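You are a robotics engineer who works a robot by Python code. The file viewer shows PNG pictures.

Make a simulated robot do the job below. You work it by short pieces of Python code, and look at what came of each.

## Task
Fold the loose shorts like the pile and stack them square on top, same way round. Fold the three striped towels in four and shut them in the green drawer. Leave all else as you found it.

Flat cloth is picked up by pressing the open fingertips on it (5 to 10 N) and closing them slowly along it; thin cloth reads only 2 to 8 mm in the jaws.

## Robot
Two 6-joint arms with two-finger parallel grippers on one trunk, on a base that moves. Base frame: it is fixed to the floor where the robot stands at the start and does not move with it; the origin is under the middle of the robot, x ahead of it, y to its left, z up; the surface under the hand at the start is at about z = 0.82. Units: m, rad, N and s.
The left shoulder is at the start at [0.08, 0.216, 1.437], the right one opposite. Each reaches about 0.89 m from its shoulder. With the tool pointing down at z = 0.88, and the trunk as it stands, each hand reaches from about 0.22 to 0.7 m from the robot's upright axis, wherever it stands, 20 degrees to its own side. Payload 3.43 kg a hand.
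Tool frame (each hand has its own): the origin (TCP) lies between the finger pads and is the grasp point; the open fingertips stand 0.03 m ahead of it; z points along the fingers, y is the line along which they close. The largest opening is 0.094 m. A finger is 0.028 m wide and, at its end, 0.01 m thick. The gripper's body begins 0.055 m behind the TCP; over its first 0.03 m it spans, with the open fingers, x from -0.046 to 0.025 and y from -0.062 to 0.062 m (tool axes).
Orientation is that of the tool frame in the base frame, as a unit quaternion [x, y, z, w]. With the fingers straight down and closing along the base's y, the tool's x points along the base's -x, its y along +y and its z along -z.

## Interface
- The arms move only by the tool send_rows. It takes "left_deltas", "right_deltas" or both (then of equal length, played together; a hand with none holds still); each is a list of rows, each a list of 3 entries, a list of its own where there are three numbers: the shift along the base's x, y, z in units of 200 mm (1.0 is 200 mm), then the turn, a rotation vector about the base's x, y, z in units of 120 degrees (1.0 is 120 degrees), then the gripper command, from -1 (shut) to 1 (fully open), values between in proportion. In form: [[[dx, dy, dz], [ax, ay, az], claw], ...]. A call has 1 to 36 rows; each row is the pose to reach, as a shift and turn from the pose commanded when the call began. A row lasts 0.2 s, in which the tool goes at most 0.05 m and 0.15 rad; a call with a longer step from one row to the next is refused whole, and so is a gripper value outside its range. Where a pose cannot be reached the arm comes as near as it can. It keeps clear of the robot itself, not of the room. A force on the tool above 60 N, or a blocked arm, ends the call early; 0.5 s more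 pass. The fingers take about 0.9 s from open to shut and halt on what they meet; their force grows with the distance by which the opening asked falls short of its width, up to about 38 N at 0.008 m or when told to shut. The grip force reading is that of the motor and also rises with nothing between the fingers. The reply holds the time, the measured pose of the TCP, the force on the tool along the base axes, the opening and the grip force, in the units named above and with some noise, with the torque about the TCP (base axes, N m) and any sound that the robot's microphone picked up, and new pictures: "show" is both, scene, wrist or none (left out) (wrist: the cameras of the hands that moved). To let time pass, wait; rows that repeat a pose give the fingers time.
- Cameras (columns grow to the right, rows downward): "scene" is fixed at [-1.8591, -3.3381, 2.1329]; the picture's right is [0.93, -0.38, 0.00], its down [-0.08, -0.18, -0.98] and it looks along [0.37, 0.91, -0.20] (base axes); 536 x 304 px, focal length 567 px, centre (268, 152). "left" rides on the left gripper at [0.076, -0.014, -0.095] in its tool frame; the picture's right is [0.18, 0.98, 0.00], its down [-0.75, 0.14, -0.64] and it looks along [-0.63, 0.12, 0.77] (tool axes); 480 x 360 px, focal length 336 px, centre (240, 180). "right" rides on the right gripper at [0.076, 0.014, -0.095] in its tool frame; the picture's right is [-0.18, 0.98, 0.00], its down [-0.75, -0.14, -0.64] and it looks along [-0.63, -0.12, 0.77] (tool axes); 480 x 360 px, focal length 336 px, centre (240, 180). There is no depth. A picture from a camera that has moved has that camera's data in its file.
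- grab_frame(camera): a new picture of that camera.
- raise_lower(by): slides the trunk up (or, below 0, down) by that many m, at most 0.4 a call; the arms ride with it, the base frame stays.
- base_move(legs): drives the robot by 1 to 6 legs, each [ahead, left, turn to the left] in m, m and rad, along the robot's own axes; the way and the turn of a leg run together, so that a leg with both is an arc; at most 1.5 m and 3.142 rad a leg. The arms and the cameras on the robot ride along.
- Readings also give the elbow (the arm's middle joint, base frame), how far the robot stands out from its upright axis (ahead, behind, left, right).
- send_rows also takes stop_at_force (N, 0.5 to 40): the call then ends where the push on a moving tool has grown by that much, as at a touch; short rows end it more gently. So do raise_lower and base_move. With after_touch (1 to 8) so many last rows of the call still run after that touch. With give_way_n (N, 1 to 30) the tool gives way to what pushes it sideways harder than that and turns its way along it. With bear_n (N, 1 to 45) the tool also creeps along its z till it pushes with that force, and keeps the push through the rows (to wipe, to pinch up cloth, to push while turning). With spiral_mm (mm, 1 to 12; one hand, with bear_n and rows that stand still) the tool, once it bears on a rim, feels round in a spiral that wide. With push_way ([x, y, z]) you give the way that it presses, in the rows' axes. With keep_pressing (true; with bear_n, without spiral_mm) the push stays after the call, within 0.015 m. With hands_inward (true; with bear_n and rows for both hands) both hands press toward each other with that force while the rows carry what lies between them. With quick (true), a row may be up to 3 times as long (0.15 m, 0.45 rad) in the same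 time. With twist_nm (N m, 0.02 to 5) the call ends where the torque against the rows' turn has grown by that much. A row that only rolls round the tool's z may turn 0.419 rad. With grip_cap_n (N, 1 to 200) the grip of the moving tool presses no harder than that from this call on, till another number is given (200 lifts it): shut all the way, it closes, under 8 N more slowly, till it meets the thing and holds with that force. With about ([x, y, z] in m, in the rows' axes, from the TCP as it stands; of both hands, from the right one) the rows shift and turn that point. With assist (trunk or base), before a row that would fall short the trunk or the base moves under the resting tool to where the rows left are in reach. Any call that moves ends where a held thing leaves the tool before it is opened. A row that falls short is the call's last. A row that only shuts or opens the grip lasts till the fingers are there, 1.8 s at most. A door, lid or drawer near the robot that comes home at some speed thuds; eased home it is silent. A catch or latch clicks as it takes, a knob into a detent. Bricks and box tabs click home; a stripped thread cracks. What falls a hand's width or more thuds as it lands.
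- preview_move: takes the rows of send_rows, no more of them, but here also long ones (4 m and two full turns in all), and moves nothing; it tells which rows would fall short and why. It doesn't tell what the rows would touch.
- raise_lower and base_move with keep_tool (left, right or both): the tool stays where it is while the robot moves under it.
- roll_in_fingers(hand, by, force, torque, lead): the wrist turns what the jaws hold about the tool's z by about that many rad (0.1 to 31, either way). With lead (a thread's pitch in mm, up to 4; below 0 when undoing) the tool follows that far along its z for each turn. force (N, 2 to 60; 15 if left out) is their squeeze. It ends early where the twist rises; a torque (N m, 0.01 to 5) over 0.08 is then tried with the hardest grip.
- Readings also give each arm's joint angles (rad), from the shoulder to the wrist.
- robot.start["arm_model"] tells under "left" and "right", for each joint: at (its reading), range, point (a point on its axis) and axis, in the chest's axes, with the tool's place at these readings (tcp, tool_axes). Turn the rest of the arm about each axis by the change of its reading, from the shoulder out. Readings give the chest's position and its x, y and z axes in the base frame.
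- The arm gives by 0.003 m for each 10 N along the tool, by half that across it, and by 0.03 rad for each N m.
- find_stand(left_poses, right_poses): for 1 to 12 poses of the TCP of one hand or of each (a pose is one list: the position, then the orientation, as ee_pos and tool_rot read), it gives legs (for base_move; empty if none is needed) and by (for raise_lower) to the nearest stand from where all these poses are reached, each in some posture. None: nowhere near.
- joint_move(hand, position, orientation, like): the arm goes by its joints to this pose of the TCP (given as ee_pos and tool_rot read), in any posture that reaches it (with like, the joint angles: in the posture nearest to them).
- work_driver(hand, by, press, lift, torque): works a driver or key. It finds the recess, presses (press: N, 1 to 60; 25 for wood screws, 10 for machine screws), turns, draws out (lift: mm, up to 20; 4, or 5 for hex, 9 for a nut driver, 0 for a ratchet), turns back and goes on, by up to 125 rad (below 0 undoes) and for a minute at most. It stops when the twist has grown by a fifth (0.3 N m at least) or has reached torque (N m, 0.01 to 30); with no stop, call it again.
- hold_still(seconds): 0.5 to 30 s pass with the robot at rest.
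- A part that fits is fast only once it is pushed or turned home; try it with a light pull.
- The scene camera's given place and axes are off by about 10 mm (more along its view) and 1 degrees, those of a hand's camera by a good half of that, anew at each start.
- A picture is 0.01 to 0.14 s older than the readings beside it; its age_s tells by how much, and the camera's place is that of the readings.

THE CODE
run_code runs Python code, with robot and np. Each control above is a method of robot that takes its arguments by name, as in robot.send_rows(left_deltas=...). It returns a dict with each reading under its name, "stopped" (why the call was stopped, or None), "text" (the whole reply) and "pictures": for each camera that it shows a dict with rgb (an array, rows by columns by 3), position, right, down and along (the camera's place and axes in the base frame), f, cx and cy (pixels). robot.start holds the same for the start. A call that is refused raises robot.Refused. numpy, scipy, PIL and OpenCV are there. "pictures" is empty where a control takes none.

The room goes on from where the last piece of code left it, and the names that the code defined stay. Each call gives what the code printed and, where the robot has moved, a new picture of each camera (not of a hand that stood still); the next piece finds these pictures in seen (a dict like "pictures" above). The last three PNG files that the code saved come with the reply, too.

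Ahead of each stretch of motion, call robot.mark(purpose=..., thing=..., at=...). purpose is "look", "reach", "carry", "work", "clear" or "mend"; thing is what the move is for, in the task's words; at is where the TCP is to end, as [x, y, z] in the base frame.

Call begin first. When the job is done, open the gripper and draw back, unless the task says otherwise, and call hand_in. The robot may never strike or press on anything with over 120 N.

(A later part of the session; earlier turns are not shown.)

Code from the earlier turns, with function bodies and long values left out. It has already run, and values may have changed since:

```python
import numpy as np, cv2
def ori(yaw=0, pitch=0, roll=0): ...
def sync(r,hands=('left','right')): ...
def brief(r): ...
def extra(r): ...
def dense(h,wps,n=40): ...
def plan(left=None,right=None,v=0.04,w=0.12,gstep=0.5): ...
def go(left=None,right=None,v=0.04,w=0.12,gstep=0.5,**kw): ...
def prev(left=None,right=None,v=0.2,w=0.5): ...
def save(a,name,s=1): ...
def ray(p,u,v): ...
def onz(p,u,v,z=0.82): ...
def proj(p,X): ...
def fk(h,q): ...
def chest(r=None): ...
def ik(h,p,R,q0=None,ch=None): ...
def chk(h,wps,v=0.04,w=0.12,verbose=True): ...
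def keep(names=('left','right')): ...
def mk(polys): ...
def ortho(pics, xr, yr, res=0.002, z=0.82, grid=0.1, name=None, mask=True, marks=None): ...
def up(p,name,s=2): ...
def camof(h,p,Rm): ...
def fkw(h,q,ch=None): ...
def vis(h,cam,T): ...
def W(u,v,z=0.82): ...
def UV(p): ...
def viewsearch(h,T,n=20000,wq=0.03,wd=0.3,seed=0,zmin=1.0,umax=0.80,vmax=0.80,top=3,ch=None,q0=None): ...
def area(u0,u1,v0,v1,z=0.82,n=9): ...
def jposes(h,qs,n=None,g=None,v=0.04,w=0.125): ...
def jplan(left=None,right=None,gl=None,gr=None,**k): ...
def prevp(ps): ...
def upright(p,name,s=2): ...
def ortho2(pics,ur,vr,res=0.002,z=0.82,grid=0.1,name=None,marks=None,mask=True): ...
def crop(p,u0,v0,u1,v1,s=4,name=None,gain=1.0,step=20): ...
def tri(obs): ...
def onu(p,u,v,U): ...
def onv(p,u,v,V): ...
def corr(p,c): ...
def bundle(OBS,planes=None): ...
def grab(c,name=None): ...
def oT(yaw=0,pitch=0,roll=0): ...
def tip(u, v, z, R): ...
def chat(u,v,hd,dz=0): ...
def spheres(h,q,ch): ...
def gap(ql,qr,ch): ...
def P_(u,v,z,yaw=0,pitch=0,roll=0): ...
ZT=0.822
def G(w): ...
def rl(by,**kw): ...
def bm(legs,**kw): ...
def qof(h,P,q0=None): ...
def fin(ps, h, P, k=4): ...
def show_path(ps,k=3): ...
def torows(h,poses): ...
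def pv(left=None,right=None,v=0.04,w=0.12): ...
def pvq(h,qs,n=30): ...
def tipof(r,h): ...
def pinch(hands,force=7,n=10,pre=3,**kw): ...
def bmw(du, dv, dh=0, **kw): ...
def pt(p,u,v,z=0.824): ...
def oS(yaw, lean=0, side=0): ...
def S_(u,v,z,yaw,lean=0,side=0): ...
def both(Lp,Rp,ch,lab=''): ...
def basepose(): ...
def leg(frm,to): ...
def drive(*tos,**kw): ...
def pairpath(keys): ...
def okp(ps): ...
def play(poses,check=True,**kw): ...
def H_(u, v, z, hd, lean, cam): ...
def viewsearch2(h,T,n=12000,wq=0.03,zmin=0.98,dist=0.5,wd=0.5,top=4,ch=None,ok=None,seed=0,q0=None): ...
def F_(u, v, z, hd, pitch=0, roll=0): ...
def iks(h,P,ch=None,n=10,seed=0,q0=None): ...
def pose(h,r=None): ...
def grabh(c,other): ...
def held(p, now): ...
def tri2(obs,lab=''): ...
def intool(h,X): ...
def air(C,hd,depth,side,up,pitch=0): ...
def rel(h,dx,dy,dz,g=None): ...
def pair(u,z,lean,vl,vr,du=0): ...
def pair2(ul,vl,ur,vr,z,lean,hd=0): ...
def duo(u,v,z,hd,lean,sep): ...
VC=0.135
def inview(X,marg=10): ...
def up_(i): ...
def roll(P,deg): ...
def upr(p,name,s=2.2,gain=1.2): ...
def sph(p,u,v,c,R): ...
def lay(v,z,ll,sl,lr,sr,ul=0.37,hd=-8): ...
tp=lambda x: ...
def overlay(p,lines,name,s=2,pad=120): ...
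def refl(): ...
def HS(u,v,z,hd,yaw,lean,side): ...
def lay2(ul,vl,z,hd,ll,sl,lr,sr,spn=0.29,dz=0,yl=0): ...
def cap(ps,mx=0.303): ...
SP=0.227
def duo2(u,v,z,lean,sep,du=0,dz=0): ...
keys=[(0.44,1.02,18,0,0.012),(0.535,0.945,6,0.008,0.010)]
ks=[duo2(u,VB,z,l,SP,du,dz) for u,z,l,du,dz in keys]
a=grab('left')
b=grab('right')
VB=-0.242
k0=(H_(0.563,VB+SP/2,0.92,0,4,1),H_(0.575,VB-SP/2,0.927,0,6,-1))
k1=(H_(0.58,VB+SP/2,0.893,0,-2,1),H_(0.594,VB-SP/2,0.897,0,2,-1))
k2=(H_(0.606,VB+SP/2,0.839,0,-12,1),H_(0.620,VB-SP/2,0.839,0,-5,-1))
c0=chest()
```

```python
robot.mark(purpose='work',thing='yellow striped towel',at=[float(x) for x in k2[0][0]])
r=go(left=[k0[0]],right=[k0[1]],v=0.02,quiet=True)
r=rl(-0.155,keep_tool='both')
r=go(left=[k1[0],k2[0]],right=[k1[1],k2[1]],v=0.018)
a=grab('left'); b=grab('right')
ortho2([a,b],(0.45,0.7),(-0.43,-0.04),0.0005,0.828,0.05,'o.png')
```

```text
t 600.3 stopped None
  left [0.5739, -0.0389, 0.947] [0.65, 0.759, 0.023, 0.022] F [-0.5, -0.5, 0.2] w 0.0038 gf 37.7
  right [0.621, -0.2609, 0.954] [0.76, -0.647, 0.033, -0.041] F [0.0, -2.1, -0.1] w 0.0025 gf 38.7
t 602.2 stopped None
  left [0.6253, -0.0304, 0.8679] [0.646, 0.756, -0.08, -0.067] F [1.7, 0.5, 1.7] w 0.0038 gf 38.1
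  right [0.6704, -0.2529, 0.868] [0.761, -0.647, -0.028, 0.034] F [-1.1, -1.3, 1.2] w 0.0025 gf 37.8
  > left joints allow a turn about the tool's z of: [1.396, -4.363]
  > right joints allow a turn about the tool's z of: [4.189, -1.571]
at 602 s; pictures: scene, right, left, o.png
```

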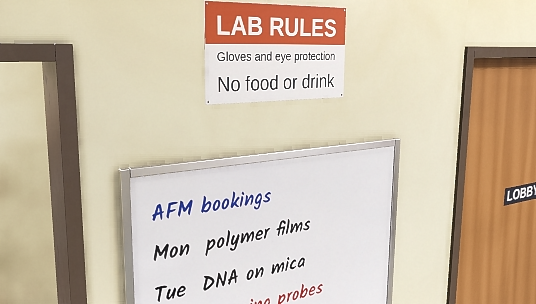

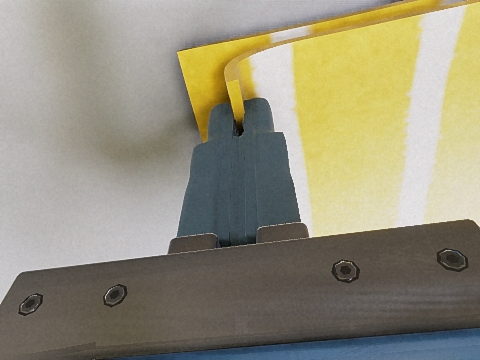

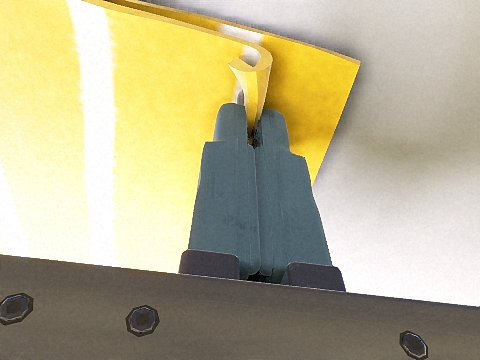

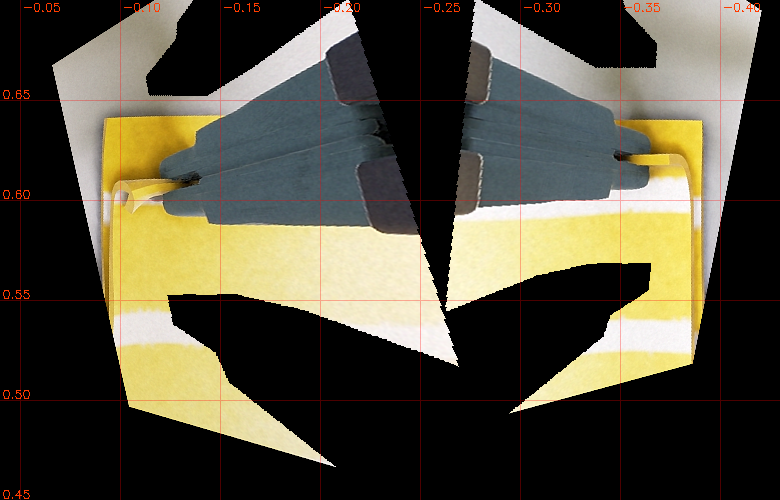

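```python
k1=(H_(0.612,VB+SP/2,0.850,0,-9,1),H_(0.624,VB-SP/2,0.848,0,-4,-1)); k2=(H_(0.615,VB+SP/2,0.875,0,-4,1),H_(0.625,VB-SP/2,0.875,0,-1,-1)); k3=duo(0.575,VB,0.95,0,9,SP)
for k in(k1,k2,k3): both(k[0],k[1],chest())
robot.mark(purpose='clear',thing='yellow striped towel',at=[float(x) for x in k3[0][0]])
g1=G(0.06)
r=go(left=[(*k1[0],g1),(*k2[0],g1),(*k3[0],g1)],right=[(*k1[1],g1),(*k2[1],g1),(*k3[1],g1)],v=[0.02,0.012,0.03],gstep=0.3)
a=grab('left'); b=grab('right')
ortho2([a,b],(0.3,0.72),(-0.45,-0.02),0.0006,0.828,0.05,'o.png')
```

```text
| l e0.000 m0.34 [-0.13  0.85  0.66  0.02 -1.67 -1.47] | r e0.000 m0.38 [-0.21  0.8   0.76  0.02 -1.62 -1.33] gap 0.127
 | l e0.000 m0.25 [-0.14  0.75  0.93  0.01 -1.75 -1.47] | r e0.000 m0.30 [-0.21  0.74  0.95  0.   -1.71 -1.33] gap 0.127
 | l e0.000 m0.06 [-0.16  0.51  1.6  -0.02 -1.95 -1.46] | r e0.000 m0.06 [-0.25  0.52  1.59 -0.05 -1.95 -1.3 ] gap 0.127
t 605.2 stopped None
  left [0.5833, -0.0365, 0.9782] [0.648, 0.758, 0.06, 0.05] F [2.3, 0.9, 0.6] w 0.0598 gf 0.2
  right [0.619, -0.2616, 0.9779] [0.759, -0.646, 0.049, -0.059] F [0.1, -2.5, 0.4] w 0.0598 gf 0.0
  > left joints allow a turn about the tool's z of: [1.396, -4.363]
  > right joints allow a turn about the tool's z of: [4.189, -1.571]
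at 605 s; pictures: scene, right, left, o.png
```

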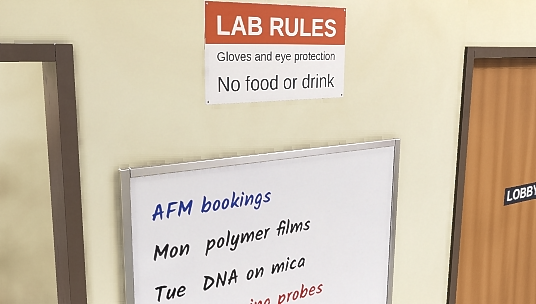

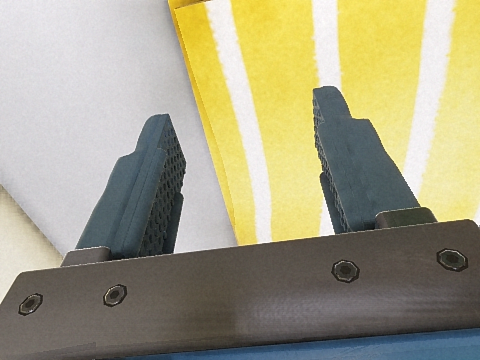

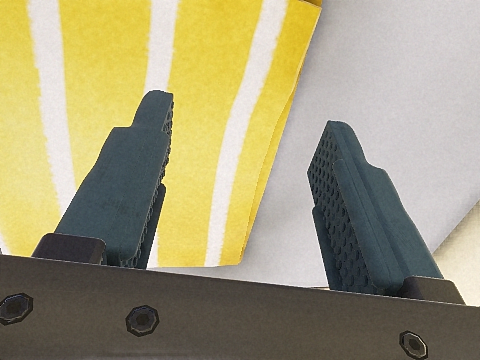

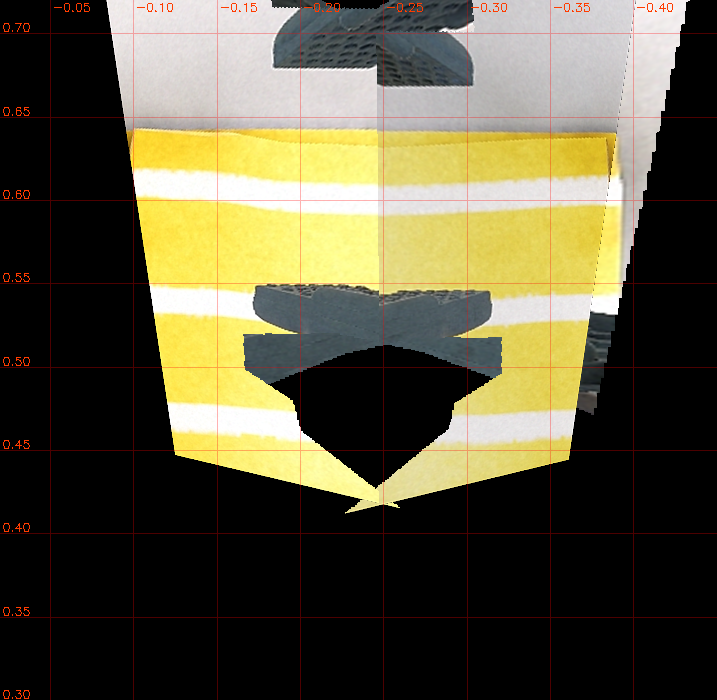

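```python
VM=-0.2425; UM=0.513; SEP=0.192
k=duo(UM,VM,0.89,90,0,SEP)
robot.mark(purpose='reach',thing='yellow striped towel',at=[float(x) for x in k[0][0]])
r=drive((-0.088,-0.41,36))
o=both(k[0],k[1],chest())
ps=jplan(left=[o['left']],right=[o['right']]); fin(ps,'left',k[0]); fin(ps,'right',k[1]); show_path(ps,2)
r=play(ps)
a=grab('left'); b=grab('right')
ortho2([a,b],(0.3,0.72),(-0.45,-0.02),0.0006,0.828,0.05,'o.png')
```

```text
t 607.4 stopped None
  left [0.3035, 0.1116, 0.9783] [0.392, 0.917, 0.071, 0.03] F [-0.6, 0.9, 1.1] w 0.0598 gf 0.1
  right [0.4611, -0.053, 0.9781] [0.917, -0.391, 0.029, -0.07] F [1.1, -1.4, 0.0] w 0.0598 gf 0.2
base [-0.0226, -0.4196, 0.799] chest [-0.0216, -0.4177, 1.3504]
base uvh [-0.087 -0.409 36.609]
 | l e0.000 m0.21 [-0.73  0.67  1.13 -0.   -1.8   0.09] | r e0.000 m0.24 [ 0.11  0.71  1.06  0.   -1.77 -2.62] gap -0.001
left 9 [[0.34, 0.04, 0.94], [0.38, -0.03, 0.93], [0.4, -0.1, 0.92], [0.41, -0.17, 0.9], [0.42, -0.24, 0.89]]
right 9 [[0.47, -0.13, 0.94], [0.51, -0.15, 0.93], [0.55, -0.18, 0.92], [0.58, -0.21, 0.9], [0.61, -0.24, 0.89]]
t 609.8 stopped None
  left [0.4489, -0.1747, 0.9201] [-0.078, 0.997, 0.001, 0.002] F [0.1, 1.1, 0.0] w 0.0598 gf 0.1
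  right [0.6384, -0.1447, 0.9204] [0.997, 0.079, 0.002, -0.002] F [-0.8, -2.2, 1.0] w 0.0598 gf 0.0
  > left joints allow a turn about the tool's z of: [2.967, -1.047]
  > right joints allow a turn about the tool's z of: [5.585, -0.349]
at 610 s; pictures: scene, right, left, o.png
```

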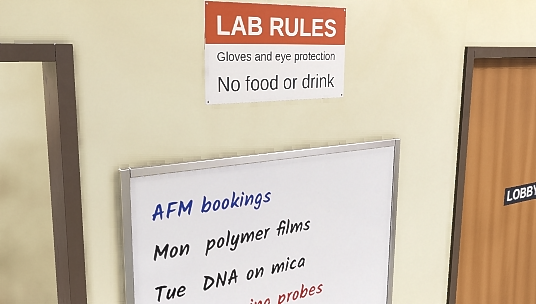

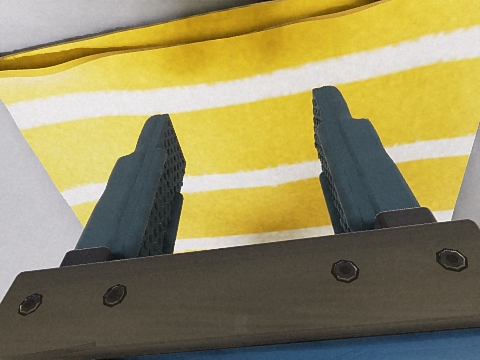

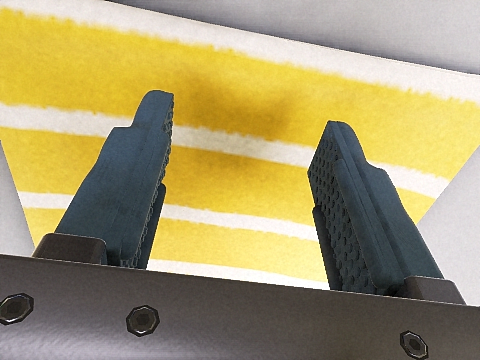

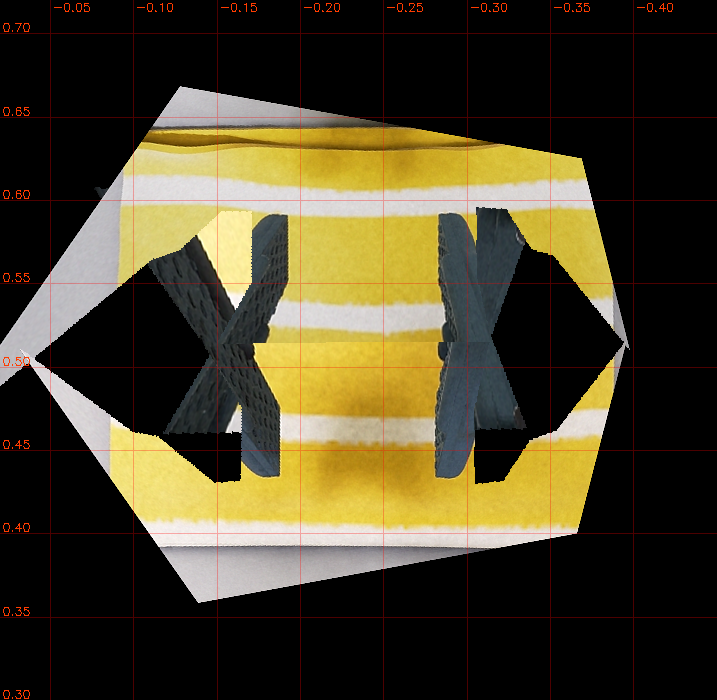

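```python
VM=-0.2385; SEP=0.190; UM=0.514
k=duo(UM,VM,ZT+0.011,90,0,SEP)
robot.mark(purpose='reach',thing='yellow striped towel',at=[float(x) for x in k[0][0]])
r=go(left=[k[0]],right=[k[1]],v=0.022,quiet=True)
r=pinch(['left','right'],force=9,pre=5,n=10)
```

```text
t 616.8 stopped None
  left [0.4513, -0.1711, 0.8571] [-0.078, 0.997, 0.001, 0.005] F [3.8, 1.2, 8.0] w 0.009 gf 37.2
  right [0.6376, -0.1401, 0.8574] [0.997, 0.08, 0.0, -0.003] F [-2.6, -2.2, 8.9] w 0.0092 gf 35.1
  > left joints allow a turn about the tool's z of: [2.967, -2.793]
  > right joints allow a turn about the tool's z of: [5.585, -0.349]
left [ 0.419  -0.24    0.8271]
right [ 0.6076 -0.2386  0.8274]
at 617 s; pictures: scene, right, left
```

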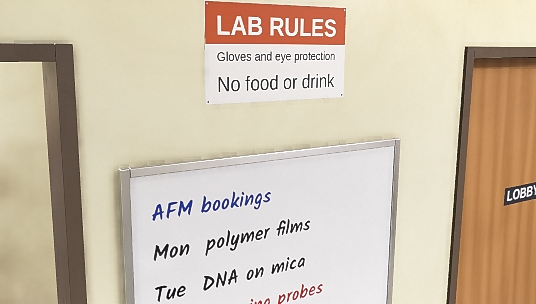

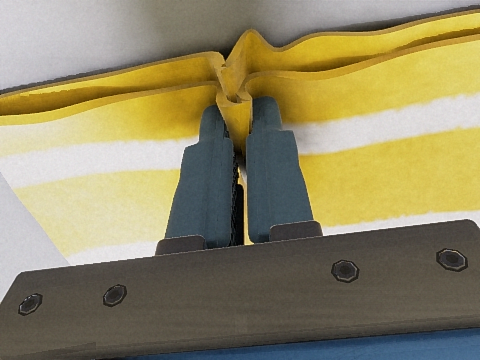

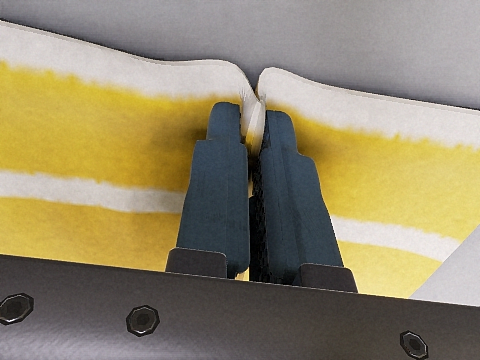

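```python
SEP=0.187
k=duo(UM,VM,0.985,90,5,SEP)
robot.mark(purpose='work',thing='yellow striped towel',at=[float(x) for x in k[0][0]])
r=rl(0.047)
r=go(left=[k[0]],right=[k[1]],v=0.02)
a=grab('left'); b=grab('right')
save(np.hstack([a['rgb'],b['rgb']]),'now.png')
```

```text
t 618.2 stopped None
  left [0.4508, -0.1704, 0.898] [-0.078, 0.997, 0.001, 0.001] F [-0.8, -0.3, 1.4] w 0.009 gf 37.0
  right [0.6385, -0.1407, 0.8976] [0.997, 0.079, -0.002, -0.002] F [-0.9, -2.2, -0.4] w 0.0086 gf 33.4
t 620.0 stopped None
  left [0.4534, -0.1721, 1.0161] [-0.083, 0.996, 0.042, -0.005] F [-1.6, 1.6, 0.4] w 0.009 gf 37.3
  right [0.6377, -0.1426, 1.016] [0.996, 0.079, -0.001, -0.04] F [-0.5, -0.8, -0.7] w 0.0086 gf 33.6
  > left joints allow a turn about the tool's z of: [2.967, -0.698]
  > right joints allow a turn about the tool's z of: [5.585, -0.349]
at 622 s; pictures: scene, right, left, now.png
```

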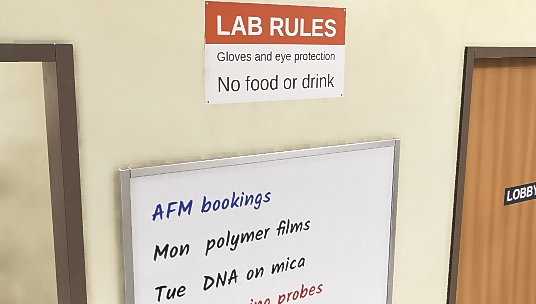

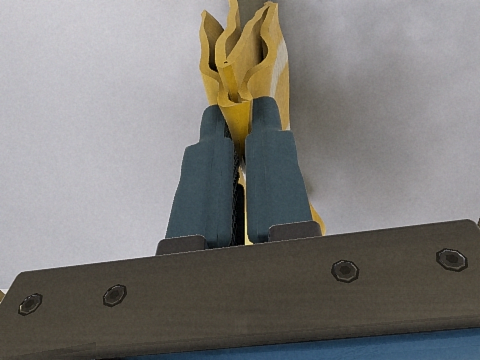

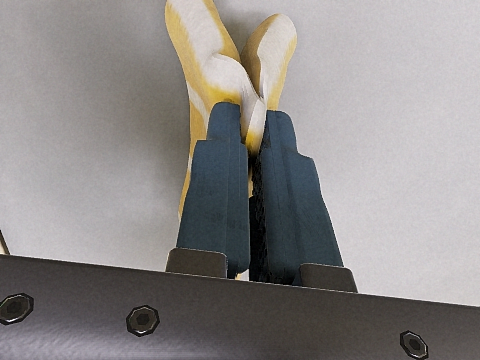

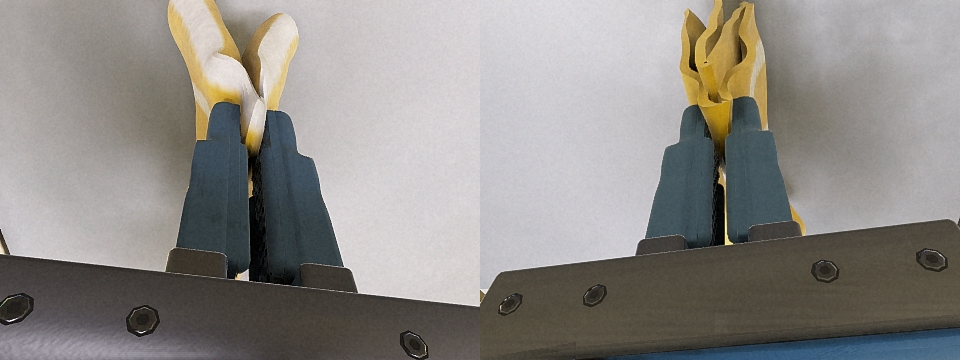

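```python
kk=[(0.28,0.10,0.985,68,16),(0.19,0.125,0.975,32,23),(0.11,VC,0.93,2,23),(0.055,VC,0.89,0,-2)]
ks=[duo(*x,SEP) for x in kk]
robot.mark(purpose='carry',thing='yellow striped towel',at=[float(x) for x in ks[-1][0][0]])
r=drive((-0.12,-0.31,55))
for k in ks: both(k[0],k[1],chest())
for x in [(0.05,VC,0.875,0,-20),(0.06,VC,0.868,0,-23),(0.10,VC,0.858,0,-22)]:
    k=duo(*x,SEP); both(k[0],k[1],chest())
ps=plan(left=[k[0] for k in ks],right=[k[1] for k in ks],v=0.03,w=0.11); prevp(ps)
```

```text
t 624.4 stopped None
  left [0.3015, 0.06, 1.0153] [-0.237, 0.971, 0.042, -0.012] F [0.2, 1.2, 0.8] w 0.0088 gf 36.4
  right [0.468, 0.146, 1.0155] [0.971, 0.235, -0.008, -0.041] F [0.9, -1.1, -0.2] w 0.0086 gf 32.6
base [-0.0722, -0.3211, 1.116] chest [-0.0724, -0.3234, 1.3978]
base uvh [-0.122 -0.308 54.931]
 | l e0.000 m0.10 [-0.53  0.4   1.72 -0.2  -1.91 -0.9 ] | r e0.000 m0.14 [-0.03  0.34  1.8   0.06 -1.87 -1.74] gap 0.087
 | l e0.000 m0.28 [-0.24  0.26  1.86  0.06 -1.72 -1.71] | r e0.000 m0.13 [-0.44  0.13  2.03 -0.31 -1.88 -0.86] gap 0.087
 | l e0.000 m0.31 [-0.05  0.26  1.71  0.31 -1.7  -2.37] | r e0.003 m0.00 [-0.8   0.2   1.79 -0.44 -2.01 -0.03] gap 0.034
 | l e0.000 m0.12 [-0.13  0.34  1.53 -0.03 -1.89 -2.41] | r e0.000 m0.08 [-0.7   0.18  1.76  0.04 -1.93  0.1 ] gap 0.028
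 | l e0.000 m0.05 [-0.22  0.47  1.23 -0.25 -1.95 -2.37] | r e0.000 m0.16 [-0.54  0.16  1.69  0.36 -1.85  0.03] gap 0.033
 | l e0.000 m0.08 [-0.25  0.53  1.1  -0.28 -1.93 -2.34] | r e0.000 m0.17 [-0.49  0.16  1.65  0.41 -1.84 -0.02] gap 0.037
 | l e0.000 m0.19 [-0.29  0.64  0.88 -0.24 -1.82 -2.26] | r e0.000 m0.17 [-0.4   0.17  1.6   0.39 -1.84 -0.12] gap 0.046
every row is in reach
at 626 s; pictures: scene, right, left
```

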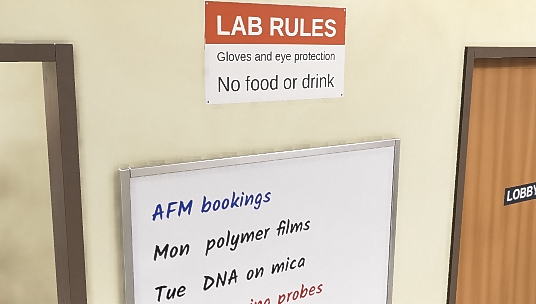

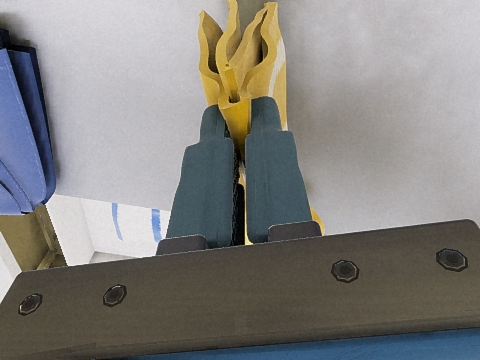

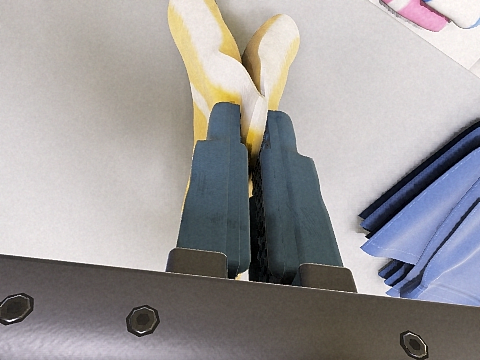

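```python
kk=[(0.28,0.10,0.985,68,16),(0.19,0.125,0.975,32,23),(0.11,VC,0.925,2,22),(0.06,VC,0.89,0,0),(0.05,VC,0.877,0,-19)]
ks=[duo(*x,SEP) for x in kk]
r=go(left=[k[0] for k in ks],right=[k[1] for k in ks],v=0.03,w=0.11)
a=grab('left'); b=grab('right')
save(np.hstack([a['rgb'],b['rgb']]),'now.png')
```

```text
t 633.7 stopped None
  left [0.0239, 0.2337, 0.9051] [0.642, 0.749, -0.123, -0.107] F [-0.9, 0.4, 1.3] w 0.0084 gf 34.7
  right [0.054, 0.0489, 0.9057] [0.75, -0.641, -0.106, 0.124] F [0.2, -1.1, -0.6] w 0.0078 gf 30.0
  > left joints allow a turn about the tool's z of: [0.524, -5.236]
  > right joints allow a turn about the tool's z of: [1.396, -2.967]
at 634 s; pictures: scene, right, left, now.png
```

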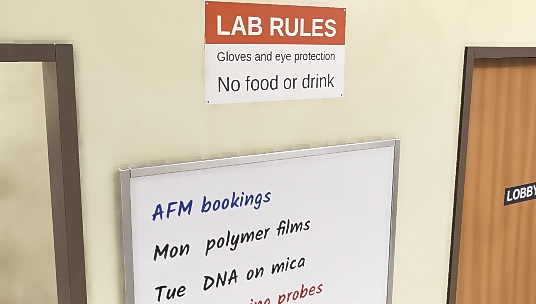

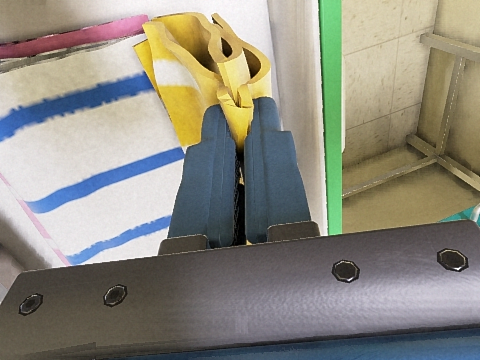

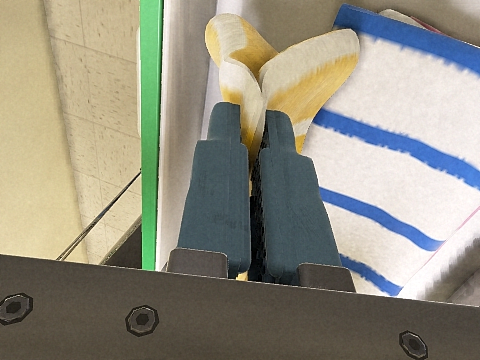

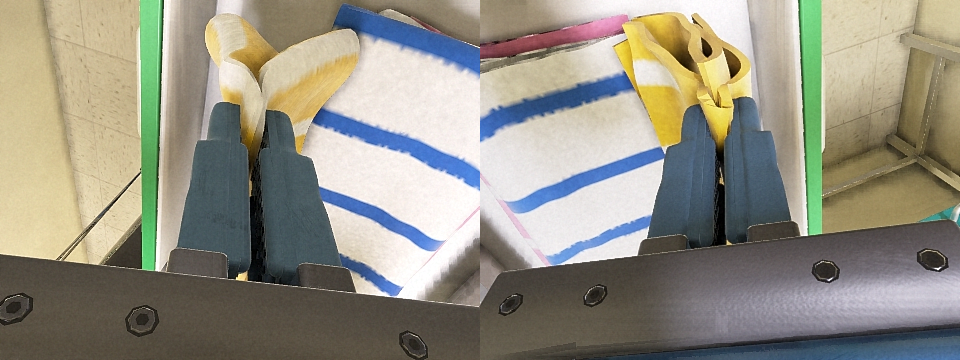

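```python
kk=[(0.045,VC,0.897,0,-12),(0.05,VC,0.893,0,-13),(0.08,VC,0.88,0,-19),(0.115,VC,0.864,0,-21)]
ks=[duo(*x,SEP) for x in kk]
for k in ks: both(k[0],k[1],chest())
r=go(left=[k[0] for k in ks],right=[k[1] for k in ks],v=[0.012,0.004,0.012,0.012],w=0.08)
a=grab('left'); b=grab('right')
save(np.hstack([a['rgb'],b['rgb']]),'now.png')
```

```text
| l e0.000 m0.02 [-0.17  0.4   1.44 -0.16 -1.98 -2.42] | r e0.000 m0.08 [-0.63  0.18  1.76  0.22 -1.92  0.1 ] gap 0.027
 | l e0.000 m0.04 [-0.18  0.42  1.4  -0.17 -1.97 -2.4 ] | r e0.000 m0.09 [-0.61  0.17  1.75  0.24 -1.91  0.08] gap 0.030
 | l e0.000 m0.08 [-0.25  0.54  1.14 -0.23 -1.92 -2.33] | r e0.000 m0.12 [-0.48  0.17  1.69  0.35 -1.89 -0.03] gap 0.038
 | l e0.000 m0.20 [-0.3   0.67  0.84 -0.23 -1.8  -2.25] | r e0.000 m0.14 [-0.38  0.19  1.61  0.37 -1.86 -0.14] gap 0.048
t 637.6 stopped None
  left [0.0889, 0.2443, 0.8927] [0.639, 0.748, -0.139, -0.118] F [-0.5, 1.8, -0.4] w 0.0084 gf 34.0
  right [0.1187, 0.0592, 0.892] [0.748, -0.639, -0.118, 0.139] F [0.8, -0.5, 0.1] w 0.0078 gf 30.0
  > left joints allow a turn about the tool's z of: [0.698, -5.236]
  > right joints allow a turn about the tool's z of: [3.142, -2.793]
at 638 s; pictures: scene, right, left, now.png
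```

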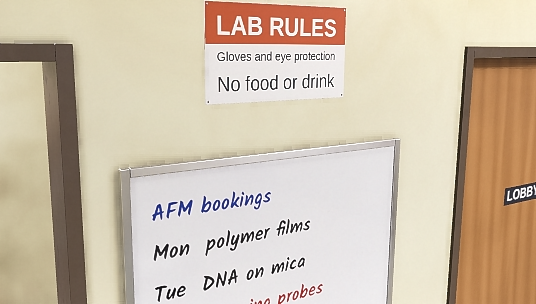

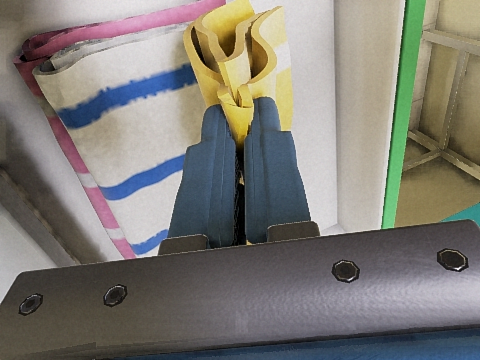

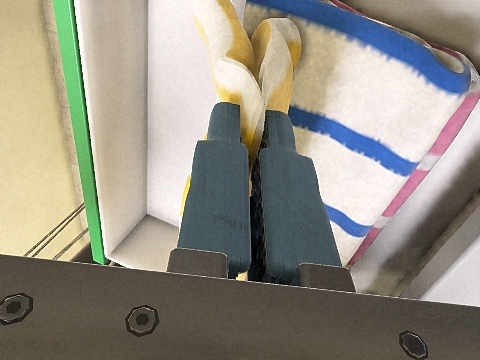

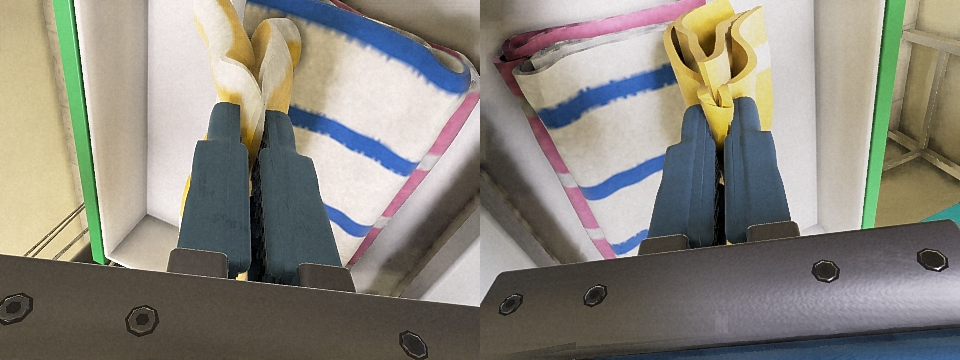

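```python
kk=[(0.138,VC,0.838,0,-13),(0.156,VC,0.808,0,-2),(0.169,VC,0.783,0,14)]
ks=[duo(*x,SEP) for x in kk]
r=go(left=[k[0] for k in ks],right=[k[1] for k in ks],v=0.013,w=0.08)
a=grab('left'); b=grab('right')
save(np.hstack([a['rgb'],b['rgb']]),'now.png')
```

```text
t 640.4 stopped None
  left [0.1245, 0.2493, 0.8127] [0.645, 0.755, 0.091, 0.079] F [-2.1, 0.7, 0.8] w 0.0082 gf 33.9
  right [0.1535, 0.065, 0.8125] [0.754, -0.644, 0.08, -0.095] F [1.9, -1.8, 1.0] w 0.0076 gf 29.1
  > left joints allow a turn about the tool's z of: [0.524, -5.236]
  > right joints allow a turn about the tool's z of: [2.967, -2.967]
at 642 s; pictures: scene, right, left, now.png
```

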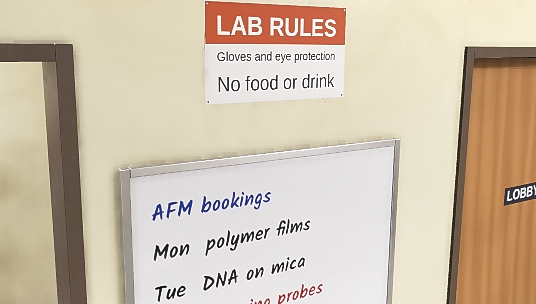

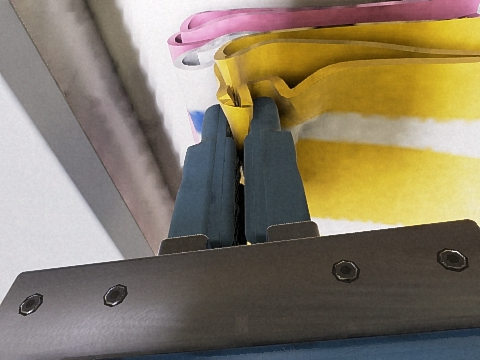

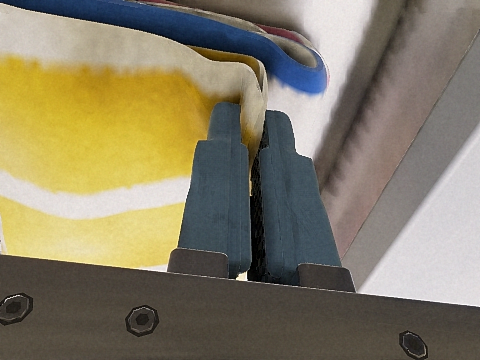

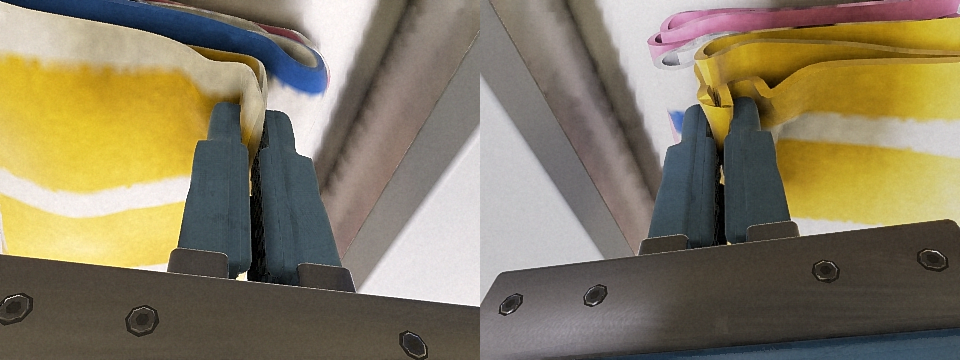

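```python
S2=SEP
k1=duo(0.182,VC,0.773,0,32,S2); k2=duo(0.182,VC,0.781,0,32,S2); k3=duo(0.162,VC,0.84,0,25,S2); k4=duo(0.14,VC,0.915,0,18,S2)
r=go(left=[k1[0]],right=[k1[1]],v=0.012,w=0.09,quiet=True)
robot.mark(purpose='clear',thing='yellow striped towel',at=[float(x) for x in k4[0][0]])
g1=G(0.038)
r=go(left=[(*k2[0],g1),(*k2[0],g1),(*k3[0],g1),(*k4[0],g1)],right=[(*k2[1],g1),(*k2[1],g1),(*k3[1],g1),(*k4[1],g1)],v=0.025,w=0.09,gstep=0.2)
a=grab('left'); b=grab('right')
ortho2([a,b],(-0.1,0.32),(-0.1,0.4),0.001,0.775,0.05,'o.png')
save(cv2.resize(np.hstack([a['rgb'],b['rgb']]),None,fx=1.6,fy=1.6,interpolation=cv2.INTER_CUBIC),'now.png')
```

```text
t 646.7 stopped None
  left [0.0938, 0.2449, 0.944] [0.64, 0.752, 0.119, 0.102] F [0.4, 1.6, -0.2] w 0.038 gf 0.0
  right [0.1232, 0.0602, 0.9441] [0.752, -0.641, 0.102, -0.118] F [1.1, -2.2, 0.8] w 0.0382 gf 0.1
  > left joints allow a turn about the tool's z of: [0.524, -5.236]
  > right joints allow a turn about the tool's z of: [2.967, -2.967]
at 647 s; pictures: scene, right, left, o.png, now.png
```

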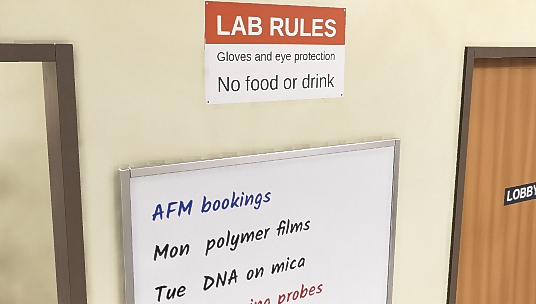

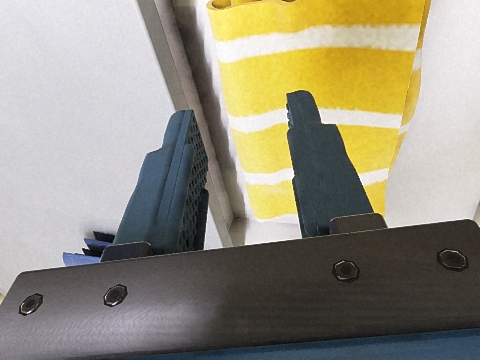

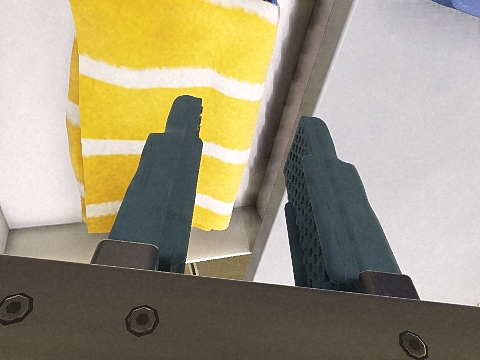

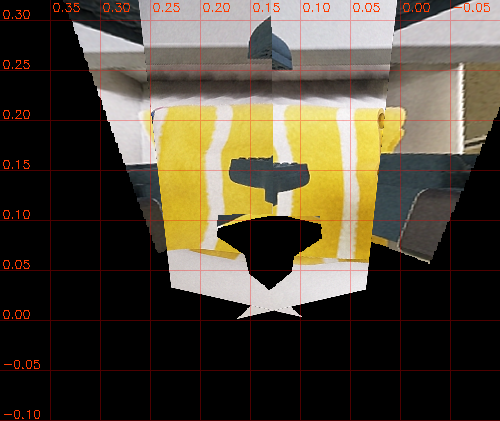

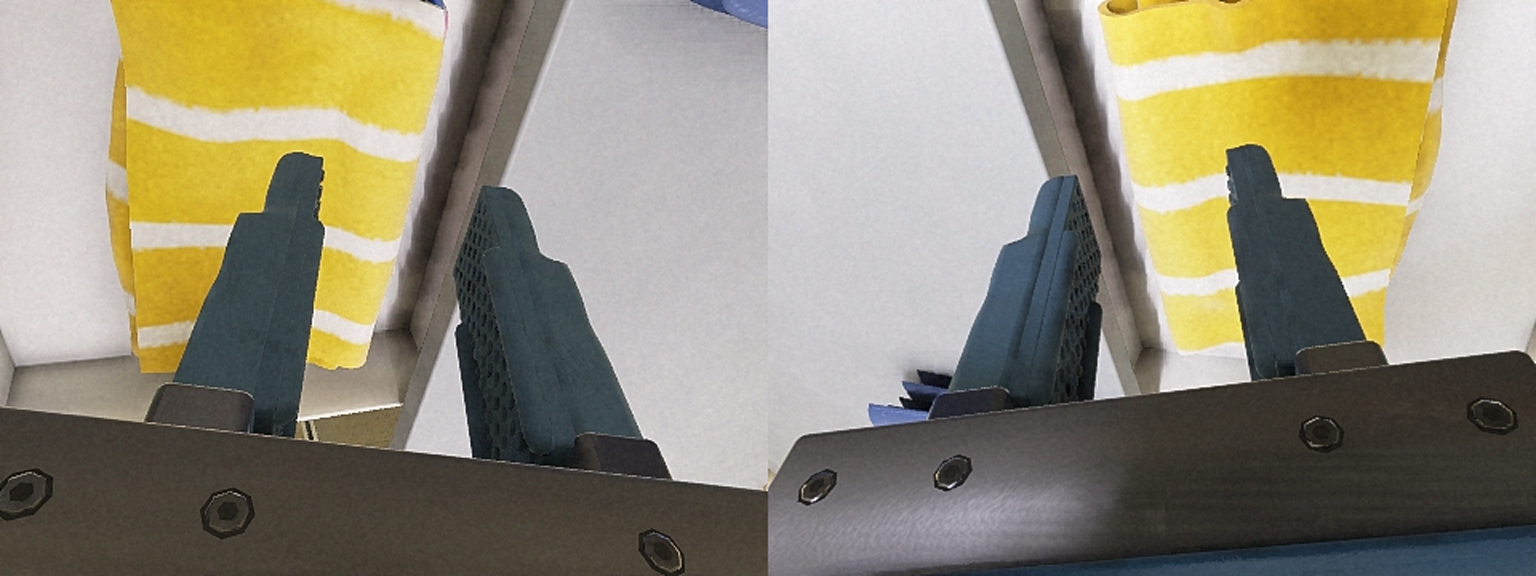

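```python
def center(p,x,y0,w=14):
    im=np.asarray(p['rgb']).astype(float); ys=np.arange(int(y0-w),int(y0+w+1)); col=im[ys,x-1:x+2].mean(1)
    wt=np.clip(col[:,2]/np.maximum(col[:,0],1)-0.55,0,None)*(col[:,0]>150)
    return (wt*ys).sum()/wt.sum() if wt.sum()>0.5 else None
def trace(p,xs,ys,skip):
    out=[]
    for x in range(xs[0],xs[-1]):
        if skip[0]<x<skip[1]: continue
        y=center(p,x,np.interp(x,xs,ys))
        if y is not None: out.append((x,y))
    return np.array(out)
SA={'s3':trace(a,[83,130,190,258],[64,78,77,92],(0,0)),'s2':trace(a,[86,140,210,246],[147,146,151,155],(140,206)),'s1':trace(a,[89,118,200,231],[210,208,203,209],(116,200))}
SB={'s1':trace(b,[221,260,330,414],[52,44,36,37],(0,0)),'s2':trace(b,[233,284,340,399],[124,117,117,121],(283,342)),'s3':trace(b,[248,290,360,386],[179,174,178,176],(290,362))}
for s in SA:
    res=[]
    for (x,y) in SA[s][::10]:
        d=ray(a,x,y); o=np.array(a['position']); best=None
        for z in np.arange(0.74,0.82,0.0005):
            X=o+d*(z-o[2])/d[2]; q=proj(b,X)[0]; dd=np.min(np.linalg.norm(SB[s]-q,axis=1))
            if best is None or dd<best[0]: best=(dd,X)
        if best[0]<1.2: res.append((round(UV(best[1])[0],3),round(UV(best[1])[1],3),round(best[1][2],3)))
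    print(s,[tuple(map(float,x)) for x in res])
```

```text
s3 [(0.073, 0.187, 0.762), (0.08, 0.186, 0.766), (0.086, 0.186, 0.77), (0.161, 0.186, 0.772), (0.169, 0.186, 0.774), (0.176, 0.185, 0.781), (0.183, 0.184, 0.784), (0.192, 0.183, 0.786), (0.2, 0.182, 0.788)]
s2 [(0.069, 0.121, 0.773), (0.076, 0.121, 0.773), (0.084, 0.12, 0.772), (0.092, 0.12, 0.772), (0.1, 0.119, 0.771), (0.109, 0.118, 0.771), (0.176, 0.118, 0.777), (0.184, 0.117, 0.783), (0.193, 0.117, 0.788), (0.202, 0.116, 0.789)]
s1 [(0.065, 0.053, 0.78), (0.074, 0.053, 0.78), (0.082, 0.052, 0.778), (0.175, 0.051, 0.777), (0.184, 0.05, 0.783), (0.194, 0.05, 0.79)]
at 647 s; pictures: none, as the robot has not moved
```

```python
i1=crop(a,250,0,370,120,5,step=10,gain=1.3); i2=crop(b,120,0,240,120,5,step=10,gain=1.3); save(np.hstack([i1,i2]),'c.png')
for x in(356,350,345,340,335,330): print(x,onu(a,x,5,0.238))
for x in(140,146,152,158,163): print(x,onu(b,x,5,0.238))
```

```text
356 [0.238 0.263 0.827]
350 [0.238 0.261 0.821]
345 [0.238 0.26  0.816]
340 [0.238 0.259 0.81 ]
335 [0.238 0.257 0.805]
330 [0.238 0.255 0.799]
140 [0.238 0.004 0.821]
146 [0.238 0.006 0.814]
152 [0.238 0.008 0.807]
158 [0.238 0.01  0.8  ]
163 [0.238 0.011 0.793]
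at 647 s; pictures: c.png
```

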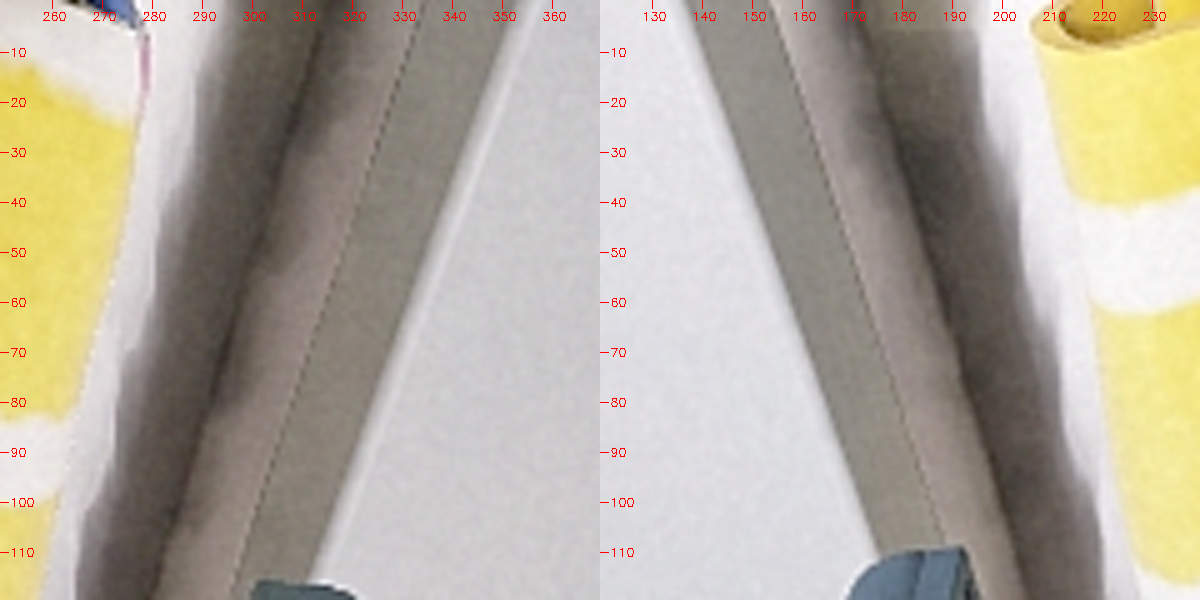

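```python
Rrest=H_(0.36,-0.14,1.0,45,25,-1)
for lean,z in((45,0.757),(52,0.755)):
  for P in [H_(-0.02,0.19,0.90,0,25,1),H_(-0.09,0.16,0.82,0,lean-8,1),H_(-0.08,0.15,z,0,lean,1),H_(0.08,0.15,z,0,lean,1),H_(0.24,0.15,z,0,lean,1)]:
    o=both(P,Rrest,chest(),'lean%d'%lean)
    pts=fkw('left',o['left'],chest())[2]; print('     elbow',np.round(np.r_[UV(pts[2]),pts[2][2]],2),'wrist',np.round(np.r_[UV(pts[4]),pts[4][2]],2))
```

```text
lean45 | l e0.000 m0.27 [ 0.21 -0.03  1.96  0.41 -1.74 -2.63] | r e0.000 m0.13 [ 0.26 -0.15  2.43  0.04 -1.85 -1.64] gap 0.321
     elbow [-0.24 -0.1   1.03] wrist [-0.12  0.19  1.11]
lean45 | l e0.012 m0.00 [ 0.51 -0.2   1.82  0.62 -1.55 -3.  ] | r e0.000 m0.13 [ 0.26 -0.15  2.43  0.04 -1.85 -1.64] gap 0.299
     elbow [-0.26 -0.16  1.04] wrist [-0.22  0.16  1.01]
lean45 | l e0.000 m0.02 [ 0.59 -0.18  1.51  0.8  -1.39  2.98] | r e0.000 m0.13 [ 0.26 -0.15  2.43  0.04 -1.85 -1.64] gap 0.300
     elbow [-0.25 -0.15  1.03] wrist [-0.25  0.15  0.92]
lean45 | l e0.000 m0.09 [ 0.07 -0.05  1.39  0.79 -1.02 -2.92] | r e0.000 m0.13 [ 0.26 -0.15  2.43  0.04 -1.85 -1.64] gap 0.319
     elbow [-0.24 -0.11  1.03] wrist [-0.09  0.15  0.92]
lean45 | l e0.000 m0.31 [-0.26  0.27  0.97  0.74 -0.74 -2.69] | r e0.000 m0.13 [ 0.26 -0.15  2.43  0.04 -1.85 -1.64] gap 0.307
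     elbow [-0.15 -0.04  1.06] wrist [0.07 0.15 0.92]
lean52 | l e0.000 m0.27 [ 0.21 -0.03  1.96  0.41 -1.74 -2.63] | r e0.000 m0.13 [ 0.26 -0.15  2.43  0.04 -1.85 -1.64] gap 0.321
     elbow [-0.24 -0.1   1.03] wrist [-0.12  0.19  1.11]
lean52 | l e0.022 m0.00 [ 0.67 -0.2   1.7   0.8  -1.56  3.  ] | r e0.000 m0.13 [ 0.26 -0.15  2.43  0.04 -1.85 -1.64] gap 0.295
     elbow [-0.25 -0.16  1.04] wrist [-0.27  0.16  0.98]
lean52 | l e0.000 m0.14 [ 0.66 -0.15  1.41  0.92 -1.42  2.86] | r e0.000 m0.13 [ 0.26 -0.15  2.43  0.04 -1.85 -1.64] gap 0.305
     elbow [-0.25 -0.14  1.03] wrist [-0.27  0.15  0.9 ]
lean52 | l e0.014 m0.00 [ 0.09 -0.07  1.36  0.91 -0.99 -3.  ] | r e0.000 m0.13 [ 0.26 -0.15  2.43  0.04 -1.85 -1.64] gap 0.319
     elbow [-0.24 -0.11  1.03] wrist [-0.1   0.15  0.91]
lean52 | l e0.000 m0.05 [-0.23  0.27  0.9   1.   -0.67 -2.95] | r e0.000 m0.13 [ 0.26 -0.15  2.43  0.04 -1.85 -1.64] gap 0.310
     elbow [-0.15 -0.03  1.06] wrist [0.05 0.15 0.9 ]
at 647 s; pictures: none, as the robot has not moved
```

```python
PK=[P_(0.02,0.19,0.90,-45,0,0),P_(-0.085,0.16,0.83,15,-30),P_(-0.078,0.15,0.76,15,-42),P_(0.08,0.15,0.76,15,-45),P_(0.24,0.15,0.76,15,-48)]
PK[0]=S_(0.02,0.19,0.90,-50,22,5)
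for P in PK: both(P,Rrest,chest())
R1=H_(0.22,-0.03,0.96,20,22,-1)
ps=plan(left=[(*PK[0],-0.3),(*PK[1],-0.9),PK[2]],right=[R1,Rrest,Rrest],v=0.04,w=0.13); show_path(ps,2); prevp(ps)
```

```text
| l e0.000 m0.35 [ 0.05 -0.01  1.95  0.27 -1.65 -1.8 ] | r e0.000 m0.13 [ 0.26 -0.15  2.43  0.04 -1.85 -1.64] gap 0.320
 | l e0.000 m0.58 [ 0.41 -0.28  1.95  0.47 -1.43 -1.11] | r e0.000 m0.13 [ 0.26 -0.15  2.43  0.04 -1.85 -1.64] gap 0.293
 | l e0.000 m0.84 [ 0.52 -0.3   1.65  0.75 -1.17 -1.46] | r e0.000 m0.13 [ 0.26 -0.15  2.43  0.04 -1.85 -1.64] gap 0.284
 | l e0.000 m1.00 [-0.03 -0.15  1.49  0.66 -0.79 -1.01] | r e0.000 m0.13 [ 0.26 -0.15  2.43  0.04 -1.85 -1.64] gap 0.317
 | l e0.000 m1.05 [-0.35  0.18  1.08  0.54 -0.52 -0.71] | r e0.000 m0.13 [ 0.26 -0.15  2.43  0.04 -1.85 -1.64] gap 0.295
left 17 [[0.12, 0.22, 0.91], [0.08, 0.21, 0.91], [0.04, 0.2, 0.9], [0.01, 0.19, 0.89], [-0.01, 0.18, 0.88], [-0.04, 0.17, 0.86], [-0.06, 0.17, 0.85], [-0.08, 0.16, 0.83], [-0.08, 0.15, 0.76]]
right 17 [[0.15, 0.03, 0.92], [0.18, 0.01, 0.94], [0.21, -0.02, 0.95], [0.24, -0.04, 0.96], [0.27, -0.07, 0.97], [0.3, -0.09, 0.98], [0.33, -0.12, 0.99], [0.36, -0.14, 1.0], [0.36, -0.14, 1.0]]
every row is in reach
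at 647 s; pictures: scene
```

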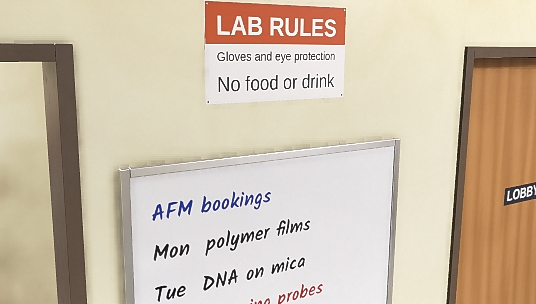

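```python
robot.mark(purpose='reach',thing='green drawer',at=[float(x) for x in PK[2][0]])
r=go(left=[(*PK[0],-0.3),(*PK[1],-0.9)],right=[R1,Rrest],v=0.04,w=0.13)
a=grab('left'); upr(a,'c2.png',2.4,1.1)
```

```text
t 650.2 stopped None
  left [-0.1223, 0.1372, 0.8566] [-0.203, 0.944, 0.055, 0.254] F [-0.7, -0.1, 1.5] w 0.0053 gf 0.1
  right [0.3711, -0.0941, 1.0274] [0.929, -0.299, 0.066, -0.207] F [0.6, -1.0, 0.5] w 0.0382 gf 0.0
  > left joints allow a turn about the tool's z of: [1.745, -4.014]
  > right joints allow a turn about the tool's z of: [4.538, -1.222]
at 650 s; pictures: scene, right, left, c2.png
```

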